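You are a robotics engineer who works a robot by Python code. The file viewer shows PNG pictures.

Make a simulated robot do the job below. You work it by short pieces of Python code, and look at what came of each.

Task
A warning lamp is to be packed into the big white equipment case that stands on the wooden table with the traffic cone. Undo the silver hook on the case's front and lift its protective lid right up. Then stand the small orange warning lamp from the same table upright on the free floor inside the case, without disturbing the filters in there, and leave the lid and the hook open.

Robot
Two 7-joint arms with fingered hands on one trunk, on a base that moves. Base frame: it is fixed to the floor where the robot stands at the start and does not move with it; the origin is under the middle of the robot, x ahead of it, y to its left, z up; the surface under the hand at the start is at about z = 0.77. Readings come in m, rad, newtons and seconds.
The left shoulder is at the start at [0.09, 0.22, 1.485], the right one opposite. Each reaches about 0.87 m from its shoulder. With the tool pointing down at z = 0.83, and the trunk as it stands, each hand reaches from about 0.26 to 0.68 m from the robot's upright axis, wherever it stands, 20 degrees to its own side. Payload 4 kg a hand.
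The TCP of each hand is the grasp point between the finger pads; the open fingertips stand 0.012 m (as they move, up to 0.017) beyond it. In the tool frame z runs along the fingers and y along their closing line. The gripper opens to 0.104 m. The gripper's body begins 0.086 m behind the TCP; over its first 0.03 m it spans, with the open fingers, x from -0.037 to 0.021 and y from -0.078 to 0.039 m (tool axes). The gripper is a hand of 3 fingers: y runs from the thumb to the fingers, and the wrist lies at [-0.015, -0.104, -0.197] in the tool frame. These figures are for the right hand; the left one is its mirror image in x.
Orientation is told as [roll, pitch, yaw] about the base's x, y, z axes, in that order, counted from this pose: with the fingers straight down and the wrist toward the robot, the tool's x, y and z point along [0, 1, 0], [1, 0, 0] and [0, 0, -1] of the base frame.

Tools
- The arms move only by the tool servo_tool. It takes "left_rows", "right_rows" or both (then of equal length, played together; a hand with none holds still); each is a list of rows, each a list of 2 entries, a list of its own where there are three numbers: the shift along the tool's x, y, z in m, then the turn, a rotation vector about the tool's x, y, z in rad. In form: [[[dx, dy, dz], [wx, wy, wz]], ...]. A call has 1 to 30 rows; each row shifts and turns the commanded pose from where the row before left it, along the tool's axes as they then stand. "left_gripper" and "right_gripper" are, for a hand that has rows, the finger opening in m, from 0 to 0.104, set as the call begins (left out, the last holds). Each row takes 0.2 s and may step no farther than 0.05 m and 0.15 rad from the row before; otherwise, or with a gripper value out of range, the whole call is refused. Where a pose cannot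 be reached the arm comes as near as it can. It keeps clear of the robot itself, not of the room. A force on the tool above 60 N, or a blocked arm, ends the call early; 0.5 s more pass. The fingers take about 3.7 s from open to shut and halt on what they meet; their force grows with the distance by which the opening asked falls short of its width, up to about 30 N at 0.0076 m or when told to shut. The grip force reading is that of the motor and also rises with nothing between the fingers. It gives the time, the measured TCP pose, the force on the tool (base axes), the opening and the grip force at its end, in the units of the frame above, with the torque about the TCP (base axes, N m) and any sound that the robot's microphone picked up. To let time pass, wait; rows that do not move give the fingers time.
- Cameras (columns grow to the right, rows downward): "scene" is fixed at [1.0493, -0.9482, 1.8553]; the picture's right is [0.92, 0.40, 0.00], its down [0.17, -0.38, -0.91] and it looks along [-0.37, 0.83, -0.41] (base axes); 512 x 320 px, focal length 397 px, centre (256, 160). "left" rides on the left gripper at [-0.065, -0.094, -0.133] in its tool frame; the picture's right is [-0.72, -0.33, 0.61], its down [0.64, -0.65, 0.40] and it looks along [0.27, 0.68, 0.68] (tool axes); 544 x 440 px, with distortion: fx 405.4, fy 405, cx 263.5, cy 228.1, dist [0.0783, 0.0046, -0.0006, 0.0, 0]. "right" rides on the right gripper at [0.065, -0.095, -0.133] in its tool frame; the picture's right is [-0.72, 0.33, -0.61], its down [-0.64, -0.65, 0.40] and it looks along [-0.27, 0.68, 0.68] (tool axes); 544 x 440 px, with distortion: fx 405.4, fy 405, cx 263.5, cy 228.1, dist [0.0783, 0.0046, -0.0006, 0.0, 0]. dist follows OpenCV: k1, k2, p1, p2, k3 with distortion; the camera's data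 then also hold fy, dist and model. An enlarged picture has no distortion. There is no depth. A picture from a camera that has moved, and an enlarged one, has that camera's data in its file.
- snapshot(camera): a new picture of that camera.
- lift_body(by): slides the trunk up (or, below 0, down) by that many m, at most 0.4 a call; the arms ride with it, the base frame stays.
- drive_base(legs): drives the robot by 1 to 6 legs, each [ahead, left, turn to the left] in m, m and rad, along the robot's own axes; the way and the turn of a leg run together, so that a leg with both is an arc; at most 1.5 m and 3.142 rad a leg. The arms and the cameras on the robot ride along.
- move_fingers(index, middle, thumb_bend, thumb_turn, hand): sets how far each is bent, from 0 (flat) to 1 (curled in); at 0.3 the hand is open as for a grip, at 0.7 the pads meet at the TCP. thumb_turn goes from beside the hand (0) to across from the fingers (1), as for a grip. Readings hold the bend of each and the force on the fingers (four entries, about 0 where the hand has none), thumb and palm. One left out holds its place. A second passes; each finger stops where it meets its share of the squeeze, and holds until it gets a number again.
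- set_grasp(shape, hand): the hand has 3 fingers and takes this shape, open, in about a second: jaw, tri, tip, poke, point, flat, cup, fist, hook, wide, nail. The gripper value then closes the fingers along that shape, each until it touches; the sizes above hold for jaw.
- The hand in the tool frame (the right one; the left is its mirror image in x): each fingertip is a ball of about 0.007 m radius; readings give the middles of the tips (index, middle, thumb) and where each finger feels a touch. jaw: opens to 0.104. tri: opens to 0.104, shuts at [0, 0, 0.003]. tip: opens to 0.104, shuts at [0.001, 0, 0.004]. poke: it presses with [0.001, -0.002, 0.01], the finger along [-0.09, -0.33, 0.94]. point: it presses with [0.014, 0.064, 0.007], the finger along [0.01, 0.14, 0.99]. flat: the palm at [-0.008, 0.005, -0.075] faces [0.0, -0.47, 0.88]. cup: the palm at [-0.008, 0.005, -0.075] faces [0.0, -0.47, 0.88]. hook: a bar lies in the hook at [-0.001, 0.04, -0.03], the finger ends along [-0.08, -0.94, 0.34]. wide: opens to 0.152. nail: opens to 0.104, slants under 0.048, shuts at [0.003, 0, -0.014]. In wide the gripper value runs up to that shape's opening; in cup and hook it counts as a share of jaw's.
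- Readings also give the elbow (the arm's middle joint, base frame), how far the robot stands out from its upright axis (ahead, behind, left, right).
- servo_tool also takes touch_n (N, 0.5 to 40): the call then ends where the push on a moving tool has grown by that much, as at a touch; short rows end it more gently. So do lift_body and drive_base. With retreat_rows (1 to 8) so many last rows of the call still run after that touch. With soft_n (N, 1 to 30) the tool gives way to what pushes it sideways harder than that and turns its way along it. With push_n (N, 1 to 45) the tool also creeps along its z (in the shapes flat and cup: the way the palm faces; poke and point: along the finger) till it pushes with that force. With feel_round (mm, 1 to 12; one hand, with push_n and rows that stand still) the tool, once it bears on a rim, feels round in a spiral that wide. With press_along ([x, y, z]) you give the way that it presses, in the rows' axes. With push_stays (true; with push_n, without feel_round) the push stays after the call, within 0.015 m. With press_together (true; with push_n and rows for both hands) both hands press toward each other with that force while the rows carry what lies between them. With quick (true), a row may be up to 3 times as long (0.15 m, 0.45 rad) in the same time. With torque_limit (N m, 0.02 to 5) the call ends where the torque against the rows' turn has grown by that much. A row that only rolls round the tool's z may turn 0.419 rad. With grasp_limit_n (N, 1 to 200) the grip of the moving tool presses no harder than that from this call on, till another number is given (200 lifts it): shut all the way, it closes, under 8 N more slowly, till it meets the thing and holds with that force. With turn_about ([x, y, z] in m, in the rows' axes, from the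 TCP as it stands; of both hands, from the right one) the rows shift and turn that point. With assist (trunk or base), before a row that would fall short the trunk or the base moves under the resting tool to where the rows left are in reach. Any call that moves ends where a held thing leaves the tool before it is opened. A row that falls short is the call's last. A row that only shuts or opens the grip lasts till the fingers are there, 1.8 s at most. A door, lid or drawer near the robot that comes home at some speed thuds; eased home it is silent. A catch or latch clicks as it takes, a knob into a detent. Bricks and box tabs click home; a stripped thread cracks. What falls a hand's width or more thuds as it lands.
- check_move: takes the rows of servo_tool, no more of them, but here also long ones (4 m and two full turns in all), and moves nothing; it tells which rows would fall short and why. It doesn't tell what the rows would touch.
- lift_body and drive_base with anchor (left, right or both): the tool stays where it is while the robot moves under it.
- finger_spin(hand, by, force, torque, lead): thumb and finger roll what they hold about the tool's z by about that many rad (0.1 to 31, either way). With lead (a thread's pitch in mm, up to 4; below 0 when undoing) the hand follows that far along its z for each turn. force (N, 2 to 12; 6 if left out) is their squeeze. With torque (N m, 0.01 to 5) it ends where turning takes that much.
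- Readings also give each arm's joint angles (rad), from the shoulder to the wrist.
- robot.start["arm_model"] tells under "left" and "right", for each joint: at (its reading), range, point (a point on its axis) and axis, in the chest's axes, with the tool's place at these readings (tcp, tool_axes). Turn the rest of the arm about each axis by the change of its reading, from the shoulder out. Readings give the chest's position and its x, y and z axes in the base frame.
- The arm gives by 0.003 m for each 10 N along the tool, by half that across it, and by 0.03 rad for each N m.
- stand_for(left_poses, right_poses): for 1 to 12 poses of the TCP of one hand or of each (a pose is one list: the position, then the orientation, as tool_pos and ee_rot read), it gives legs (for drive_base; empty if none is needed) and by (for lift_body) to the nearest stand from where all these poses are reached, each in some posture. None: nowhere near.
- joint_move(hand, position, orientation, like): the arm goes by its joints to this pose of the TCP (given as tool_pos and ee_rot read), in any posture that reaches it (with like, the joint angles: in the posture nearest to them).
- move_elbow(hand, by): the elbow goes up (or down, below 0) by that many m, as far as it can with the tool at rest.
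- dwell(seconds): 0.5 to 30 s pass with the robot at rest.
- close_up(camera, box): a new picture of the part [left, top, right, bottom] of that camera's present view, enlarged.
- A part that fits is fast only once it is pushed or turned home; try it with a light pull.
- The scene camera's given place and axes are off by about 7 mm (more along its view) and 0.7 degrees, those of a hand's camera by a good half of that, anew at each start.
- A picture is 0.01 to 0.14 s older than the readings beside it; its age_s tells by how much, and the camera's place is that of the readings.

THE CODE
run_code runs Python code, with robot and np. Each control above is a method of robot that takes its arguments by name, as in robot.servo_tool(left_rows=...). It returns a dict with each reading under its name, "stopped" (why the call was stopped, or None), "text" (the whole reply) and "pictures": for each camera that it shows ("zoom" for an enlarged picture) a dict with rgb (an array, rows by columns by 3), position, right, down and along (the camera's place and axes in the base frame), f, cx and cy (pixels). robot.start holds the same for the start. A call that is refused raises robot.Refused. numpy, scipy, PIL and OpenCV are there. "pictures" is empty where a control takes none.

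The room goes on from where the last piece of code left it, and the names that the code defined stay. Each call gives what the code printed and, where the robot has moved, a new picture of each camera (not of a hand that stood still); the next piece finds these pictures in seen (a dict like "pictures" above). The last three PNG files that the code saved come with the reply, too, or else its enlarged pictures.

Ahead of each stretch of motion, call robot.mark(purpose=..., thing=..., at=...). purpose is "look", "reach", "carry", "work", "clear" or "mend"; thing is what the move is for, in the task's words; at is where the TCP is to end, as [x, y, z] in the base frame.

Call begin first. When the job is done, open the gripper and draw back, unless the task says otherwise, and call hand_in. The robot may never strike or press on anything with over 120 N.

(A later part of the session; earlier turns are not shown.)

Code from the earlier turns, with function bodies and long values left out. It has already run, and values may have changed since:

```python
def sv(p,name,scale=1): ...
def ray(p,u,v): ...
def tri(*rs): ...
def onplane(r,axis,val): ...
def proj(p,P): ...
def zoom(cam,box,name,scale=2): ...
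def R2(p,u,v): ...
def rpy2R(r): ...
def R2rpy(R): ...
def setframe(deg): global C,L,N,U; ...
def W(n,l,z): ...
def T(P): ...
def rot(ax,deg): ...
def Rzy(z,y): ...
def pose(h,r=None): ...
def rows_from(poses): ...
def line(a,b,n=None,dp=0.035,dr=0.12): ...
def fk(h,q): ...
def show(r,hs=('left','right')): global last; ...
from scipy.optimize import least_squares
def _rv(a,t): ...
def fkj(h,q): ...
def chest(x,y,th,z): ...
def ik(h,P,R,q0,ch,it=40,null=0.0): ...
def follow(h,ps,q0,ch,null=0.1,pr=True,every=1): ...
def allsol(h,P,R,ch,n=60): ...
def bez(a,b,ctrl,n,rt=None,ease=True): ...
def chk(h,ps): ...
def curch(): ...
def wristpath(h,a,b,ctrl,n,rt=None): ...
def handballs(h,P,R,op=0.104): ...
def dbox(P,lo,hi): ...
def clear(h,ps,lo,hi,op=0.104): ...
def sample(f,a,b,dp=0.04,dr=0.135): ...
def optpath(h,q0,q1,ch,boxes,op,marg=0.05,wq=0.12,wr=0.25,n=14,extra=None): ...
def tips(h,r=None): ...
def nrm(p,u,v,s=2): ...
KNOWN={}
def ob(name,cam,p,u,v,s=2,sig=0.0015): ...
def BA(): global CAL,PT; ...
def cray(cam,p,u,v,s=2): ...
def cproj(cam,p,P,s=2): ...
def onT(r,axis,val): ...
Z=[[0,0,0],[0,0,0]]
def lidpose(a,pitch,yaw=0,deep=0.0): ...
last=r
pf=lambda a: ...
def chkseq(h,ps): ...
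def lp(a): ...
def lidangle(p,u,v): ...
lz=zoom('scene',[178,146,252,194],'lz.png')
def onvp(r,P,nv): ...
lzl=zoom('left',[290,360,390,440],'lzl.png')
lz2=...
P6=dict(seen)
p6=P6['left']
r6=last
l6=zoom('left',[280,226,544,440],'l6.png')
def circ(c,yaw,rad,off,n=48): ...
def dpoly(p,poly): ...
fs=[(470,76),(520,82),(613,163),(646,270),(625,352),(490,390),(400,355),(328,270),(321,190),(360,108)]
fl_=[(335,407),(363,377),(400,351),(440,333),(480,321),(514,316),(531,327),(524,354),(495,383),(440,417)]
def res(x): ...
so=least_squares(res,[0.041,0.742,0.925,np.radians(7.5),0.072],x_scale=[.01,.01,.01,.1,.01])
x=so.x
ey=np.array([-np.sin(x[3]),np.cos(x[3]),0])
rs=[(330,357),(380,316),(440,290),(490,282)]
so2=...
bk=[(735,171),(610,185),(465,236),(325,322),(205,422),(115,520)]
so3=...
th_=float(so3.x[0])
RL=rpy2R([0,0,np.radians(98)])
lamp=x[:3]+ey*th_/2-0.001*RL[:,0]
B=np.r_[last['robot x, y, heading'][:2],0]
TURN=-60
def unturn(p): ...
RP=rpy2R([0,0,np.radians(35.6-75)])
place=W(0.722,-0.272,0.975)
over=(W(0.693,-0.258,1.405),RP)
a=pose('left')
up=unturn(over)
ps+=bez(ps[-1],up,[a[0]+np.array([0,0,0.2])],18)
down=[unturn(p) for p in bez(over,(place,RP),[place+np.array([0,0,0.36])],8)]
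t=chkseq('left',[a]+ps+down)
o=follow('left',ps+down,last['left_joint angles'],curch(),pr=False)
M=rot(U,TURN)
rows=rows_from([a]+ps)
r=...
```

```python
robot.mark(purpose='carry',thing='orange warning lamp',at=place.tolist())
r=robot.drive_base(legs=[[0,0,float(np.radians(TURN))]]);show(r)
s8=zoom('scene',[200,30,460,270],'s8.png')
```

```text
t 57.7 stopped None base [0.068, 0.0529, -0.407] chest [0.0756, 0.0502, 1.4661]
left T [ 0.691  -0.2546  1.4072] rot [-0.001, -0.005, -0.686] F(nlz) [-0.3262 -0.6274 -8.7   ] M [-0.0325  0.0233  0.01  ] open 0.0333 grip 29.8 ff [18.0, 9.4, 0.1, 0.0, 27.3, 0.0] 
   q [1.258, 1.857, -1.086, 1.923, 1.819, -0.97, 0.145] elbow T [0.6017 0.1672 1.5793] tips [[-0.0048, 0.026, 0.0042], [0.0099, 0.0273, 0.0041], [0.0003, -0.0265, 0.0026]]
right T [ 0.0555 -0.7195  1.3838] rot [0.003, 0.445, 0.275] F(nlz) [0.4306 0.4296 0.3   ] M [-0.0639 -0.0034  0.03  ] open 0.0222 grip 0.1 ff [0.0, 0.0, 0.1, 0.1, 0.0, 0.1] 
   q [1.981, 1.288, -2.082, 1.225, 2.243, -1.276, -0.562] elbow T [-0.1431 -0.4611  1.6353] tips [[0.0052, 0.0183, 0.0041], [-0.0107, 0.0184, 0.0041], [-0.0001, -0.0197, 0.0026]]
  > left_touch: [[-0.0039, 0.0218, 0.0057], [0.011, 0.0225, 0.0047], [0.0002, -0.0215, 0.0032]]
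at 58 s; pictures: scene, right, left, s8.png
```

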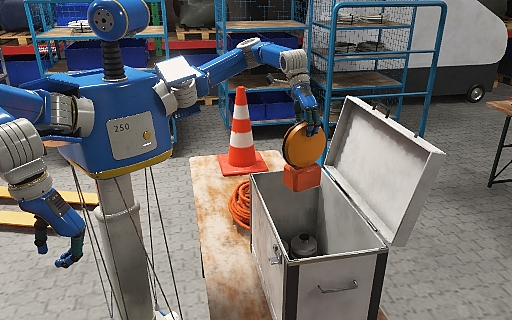

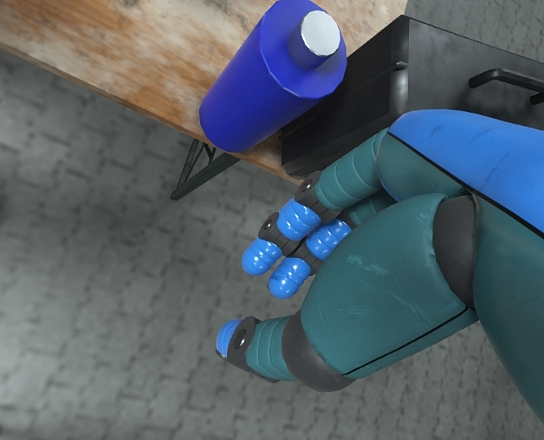

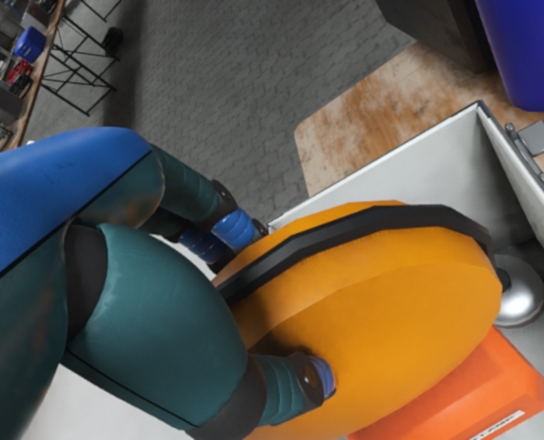

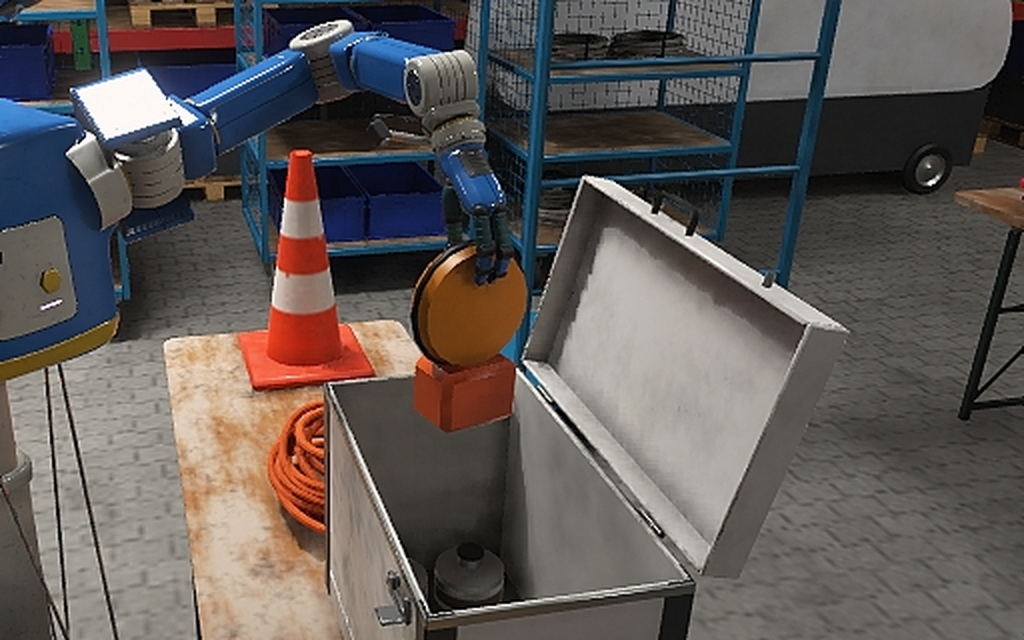

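```python
place=W(0.727,-0.272,0.973)
a=pose('left');low=(place+np.array([0,0,0.027]),RP)
ps=bez(a,low,[place+np.array([0,0,0.38]),place+np.array([0,0,0.3])],14)
ps2=[(low[0]-np.array([0,0,0.003*k]),RP) for k in range(1,16)]
t=chkseq('left',[a]+ps+ps2);print(t)
if 'every row' in t:
    robot.mark(purpose='carry',thing='orange warning lamp',at=place.tolist())
    r=robot.servo_tool(left_rows=rows_from([a]+ps));show(r,('left',))
    F=np.array(r['left_contact_force'])
    if r['stopped'] is None and np.linalg.norm(F-[0,0,-8.4])<3:
        r=robot.servo_tool(left_rows=rows_from([low]+ps2),touch_n=7);show(r,('left',))
s9=zoom('scene',[230,130,400,270],'s9.png')
```

```text
every row is in reach
t 61.1 stopped None base [0.068, 0.0529, -0.407] chest [0.0773, 0.0519, 1.4655]
left T [ 0.73   -0.2718  0.9997] rot [-0.001, -0.005, -0.686] F(nlz) [-0.3604  0.012  -9.    ] M [0.0279 0.0046 0.    ] open 0.0332 grip 30.5 ff [17.3, 10.1, 0.0, 0.0, 28.0, 0.0] 
   q [0.738, 1.279, -1.393, 1.443, 1.295, -0.227, 0.236] elbow T [0.6387 0.0702 1.4062] tips [[-0.0069, 0.026, 0.0043], [0.0111, 0.028, 0.0042], [0.0009, -0.0266, 0.0033]]
  > left_touch: [[-0.0076, 0.0222, 0.0052], [0.0114, 0.0233, 0.0053], [0.0011, -0.0214, 0.0029]]
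  > left joints allow a turn about the tool's z of: [0.0, 0.0]
t 63.8 stopped stopped in row 11 (left hand): the force on the tool changed by as much as was asked; the commanded pose now lies on the row's line, as far along as the tool got base [0.0679, 0.0529, -0.407] chest [0.0771, 0.0519, 1.4659]
left T [ 0.7277 -0.2716  0.9745] rot [-0.001, -0.003, -0.686] F(nlz) [-0.3835  0.1515 -6.1   ] M [ 0.0419  0.0069 -0.03  ] open 0.0331 grip 29.9 ff [18.2, 8.9, 0.1, 0.0, 27.8, 0.1] 
   q [0.719, 1.222, -1.405, 1.374, 1.321, -0.194, 0.192] elbow T [0.6331 0.0632 1.388 ] tips [[-0.0069, 0.026, 0.0043], [0.0111, 0.027, 0.004], [-0.0024, -0.0259, 0.0035]]
  > left_touch: [[-0.0075, 0.0228, 0.0042], [0.011, 0.0229, 0.0044], [-0.0008, -0.0212, 0.0039]]
  > left joints allow a turn about the tool's z of: [0.0, 0.0]
  > stopped in row 11 (left hand): the force on the tool changed by as much as was asked; the commanded pose now lies on the row's line, as far along as the tool got
at 64 s; pictures: scene, left, s9.png
```

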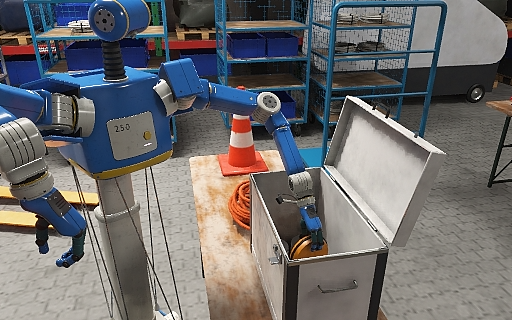

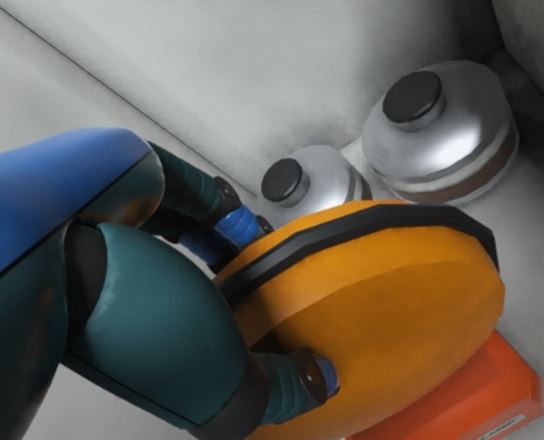

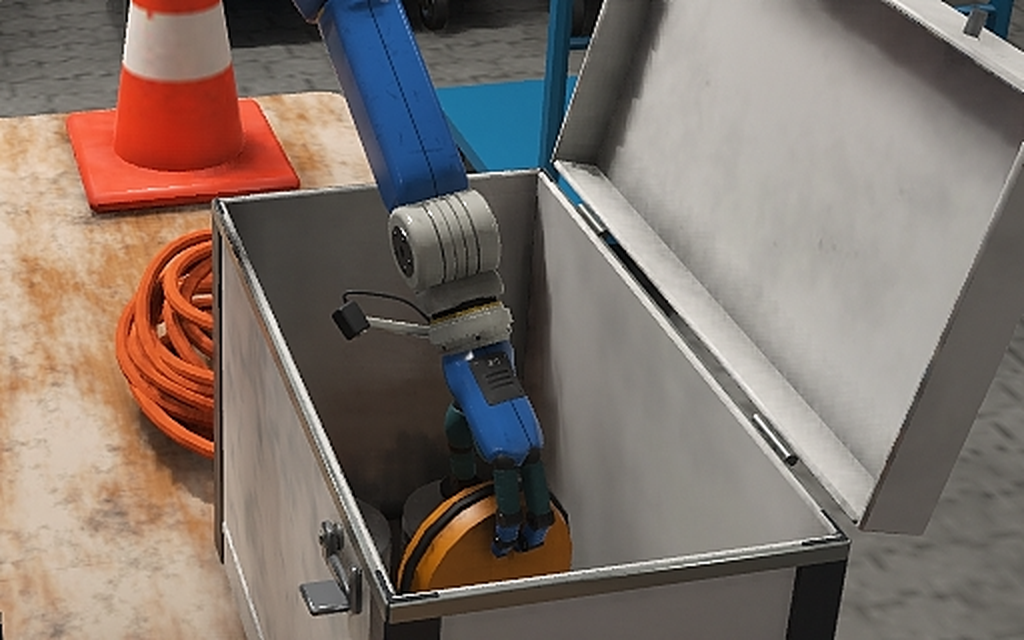

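```python
a=pose('left')
end=(W(0.64,-0.04,1.35),RP)
robot.mark(purpose='clear',thing='orange warning lamp',at=end[0].tolist())
r=robot.servo_tool(left_rows=[[[0,0,0.0015],[0,0,0]]]+[Z]*5,left_gripper=0.07);show(r,('left',))
a=pose('left')
if r['left_opening']>0.055 and abs(r['left_contact_force'][2])<2.5:
    ps=[(a[0]+np.array([0,0,d]),a[1]) for d in (0.01,0.028,0.052)]
    ps+=bez(ps[-1],end,[a[0]+np.array([0,0,0.33])],14)
    t=chkseq('left',[a]+ps);print(t)
    if 'every row' in t:
        r=robot.servo_tool(left_rows=rows_from([a]+ps),left_gripper=0.09);show(r)
s10=zoom('scene',[300,80,480,270],'s10.png')
l10=zoom('left',[250,150,544,440],'l10.png')
```

```text
t 65.8 stopped None base [0.068, 0.0529, -0.407] chest [0.0749, 0.0522, 1.467]
left T [ 0.7296 -0.2727  0.9736] rot [-0.001, -0.003, -0.686] F(nlz) [-0.7558 -0.1968  0.    ] M [-0.0116 -0.0163 -0.01  ] open 0.0708 grip 0.0 ff [0.1, 0.1, 0.1, 0.0, 0.0, 0.1] 
   q [0.73, 1.213, -1.419, 1.353, 1.375, -0.188, 0.145] elbow T [0.6337 0.059  1.3871] tips [[-0.0059, 0.0419, 0.0037], [0.0114, 0.0428, 0.0039], [0.0003, -0.0426, 0.0032]]
  > left_mean force: [0.18, 0.02, 0.01]
  > right_mean force: [-0.08, -0.12, 0.15]
  > left joints allow a turn about the tool's z of: [0.0, 0.0]
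every row is in reach
t 71.2 stopped None base [0.0679, 0.0529, -0.407] chest [0.0736, 0.051, 1.4662]
left T [ 0.6409 -0.0384  1.3526] rot [-0.001, -0.003, -0.686] F(nlz) [ 0.3835 -0.1515 -0.3   ] M [ 0.    0.   -0.02] open 0.0909 grip 0.1 ff [0.1, 0.0, 0.1, 0.1, 0.1, 0.0] 
   q [-0.567, 1.075, 1.084, 2.269, 1.639, -1.538, -0.084] elbow T [0.5041 0.3016 1.3637] tips [[-0.0056, 0.0526, 0.004], [0.0111, 0.0517, 0.0041], [-0.0004, -0.0529, 0.003]]
right T [ 0.0541 -0.7175  1.3847] rot [0.002, 0.444, 0.276] F(nlz) [ 0.2079 -1.2557 -0.7   ] M [-0.0198 -0.0104 -0.01  ] open 0.0222 grip 0.1 ff [0.0, 0.0, 0.0, 0.0, 0.1, 0.1] 
   q [1.977, 1.281, -2.082, 1.215, 2.244, -1.279, -0.565] elbow T [-0.1396 -0.4615  1.6336] tips [[0.0052, 0.0183, 0.0041], [-0.0107, 0.0184, 0.0041], [-0.0001, -0.0197, 0.0026]]
  > left joints allow a turn about the tool's z of: [2.269, -2.094]
at 71 s; pictures: scene, left, s10.png, l10.png
```

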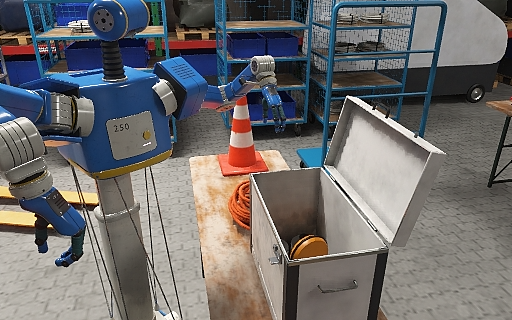

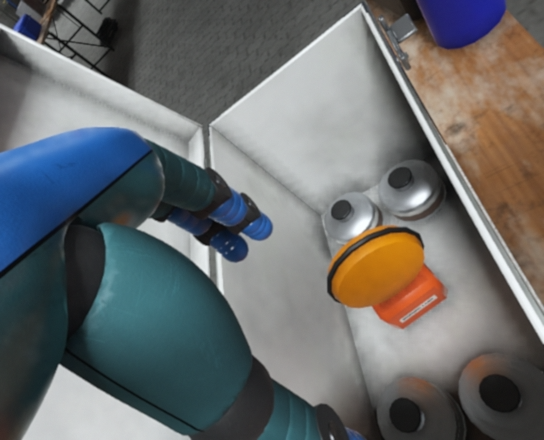

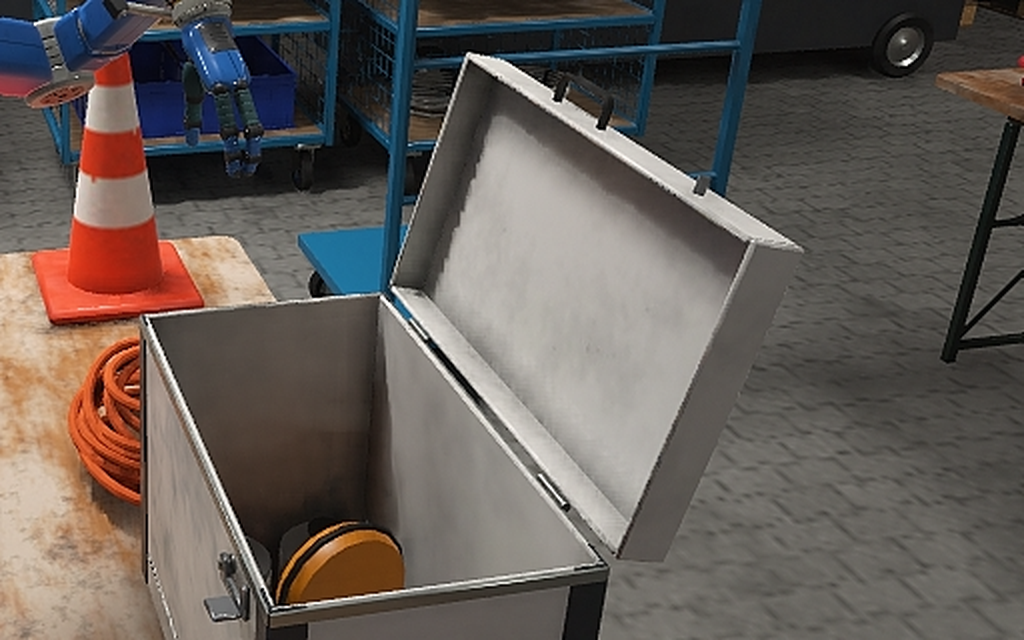

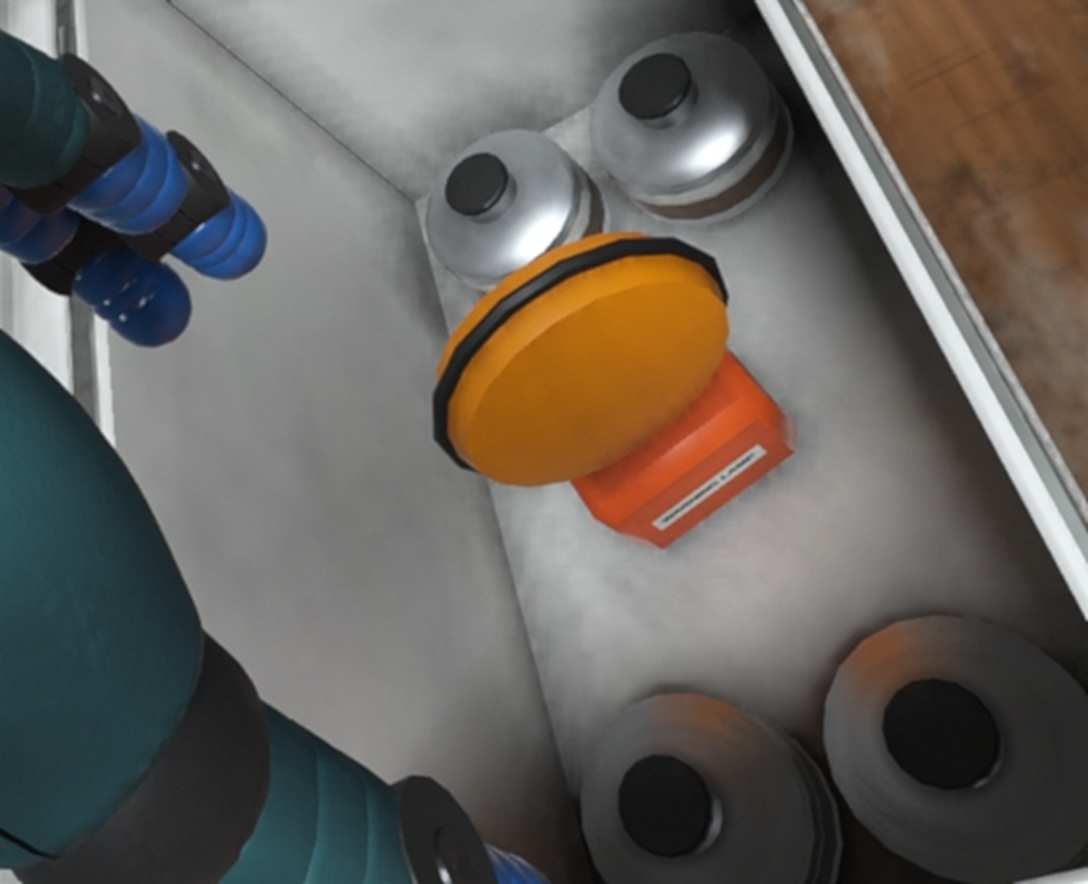

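```python
for uv in [(940,733),(664,805),(655,86),(476,184)]: print(onT(cray('left',l10,*uv),2,0.8706))
print(lidangle(s10,803,251))
```

```text
[ 0.6528 -0.0812  0.8706]
[ 0.7762 -0.082   0.8706]
[ 0.6532 -0.4547  0.8706]
[ 0.7767 -0.4544  0.8706]
103.19276096166806
at 71 s; pictures: none, as the robot has not moved
```

Request:
hand_in()

```text
Handed in.
```

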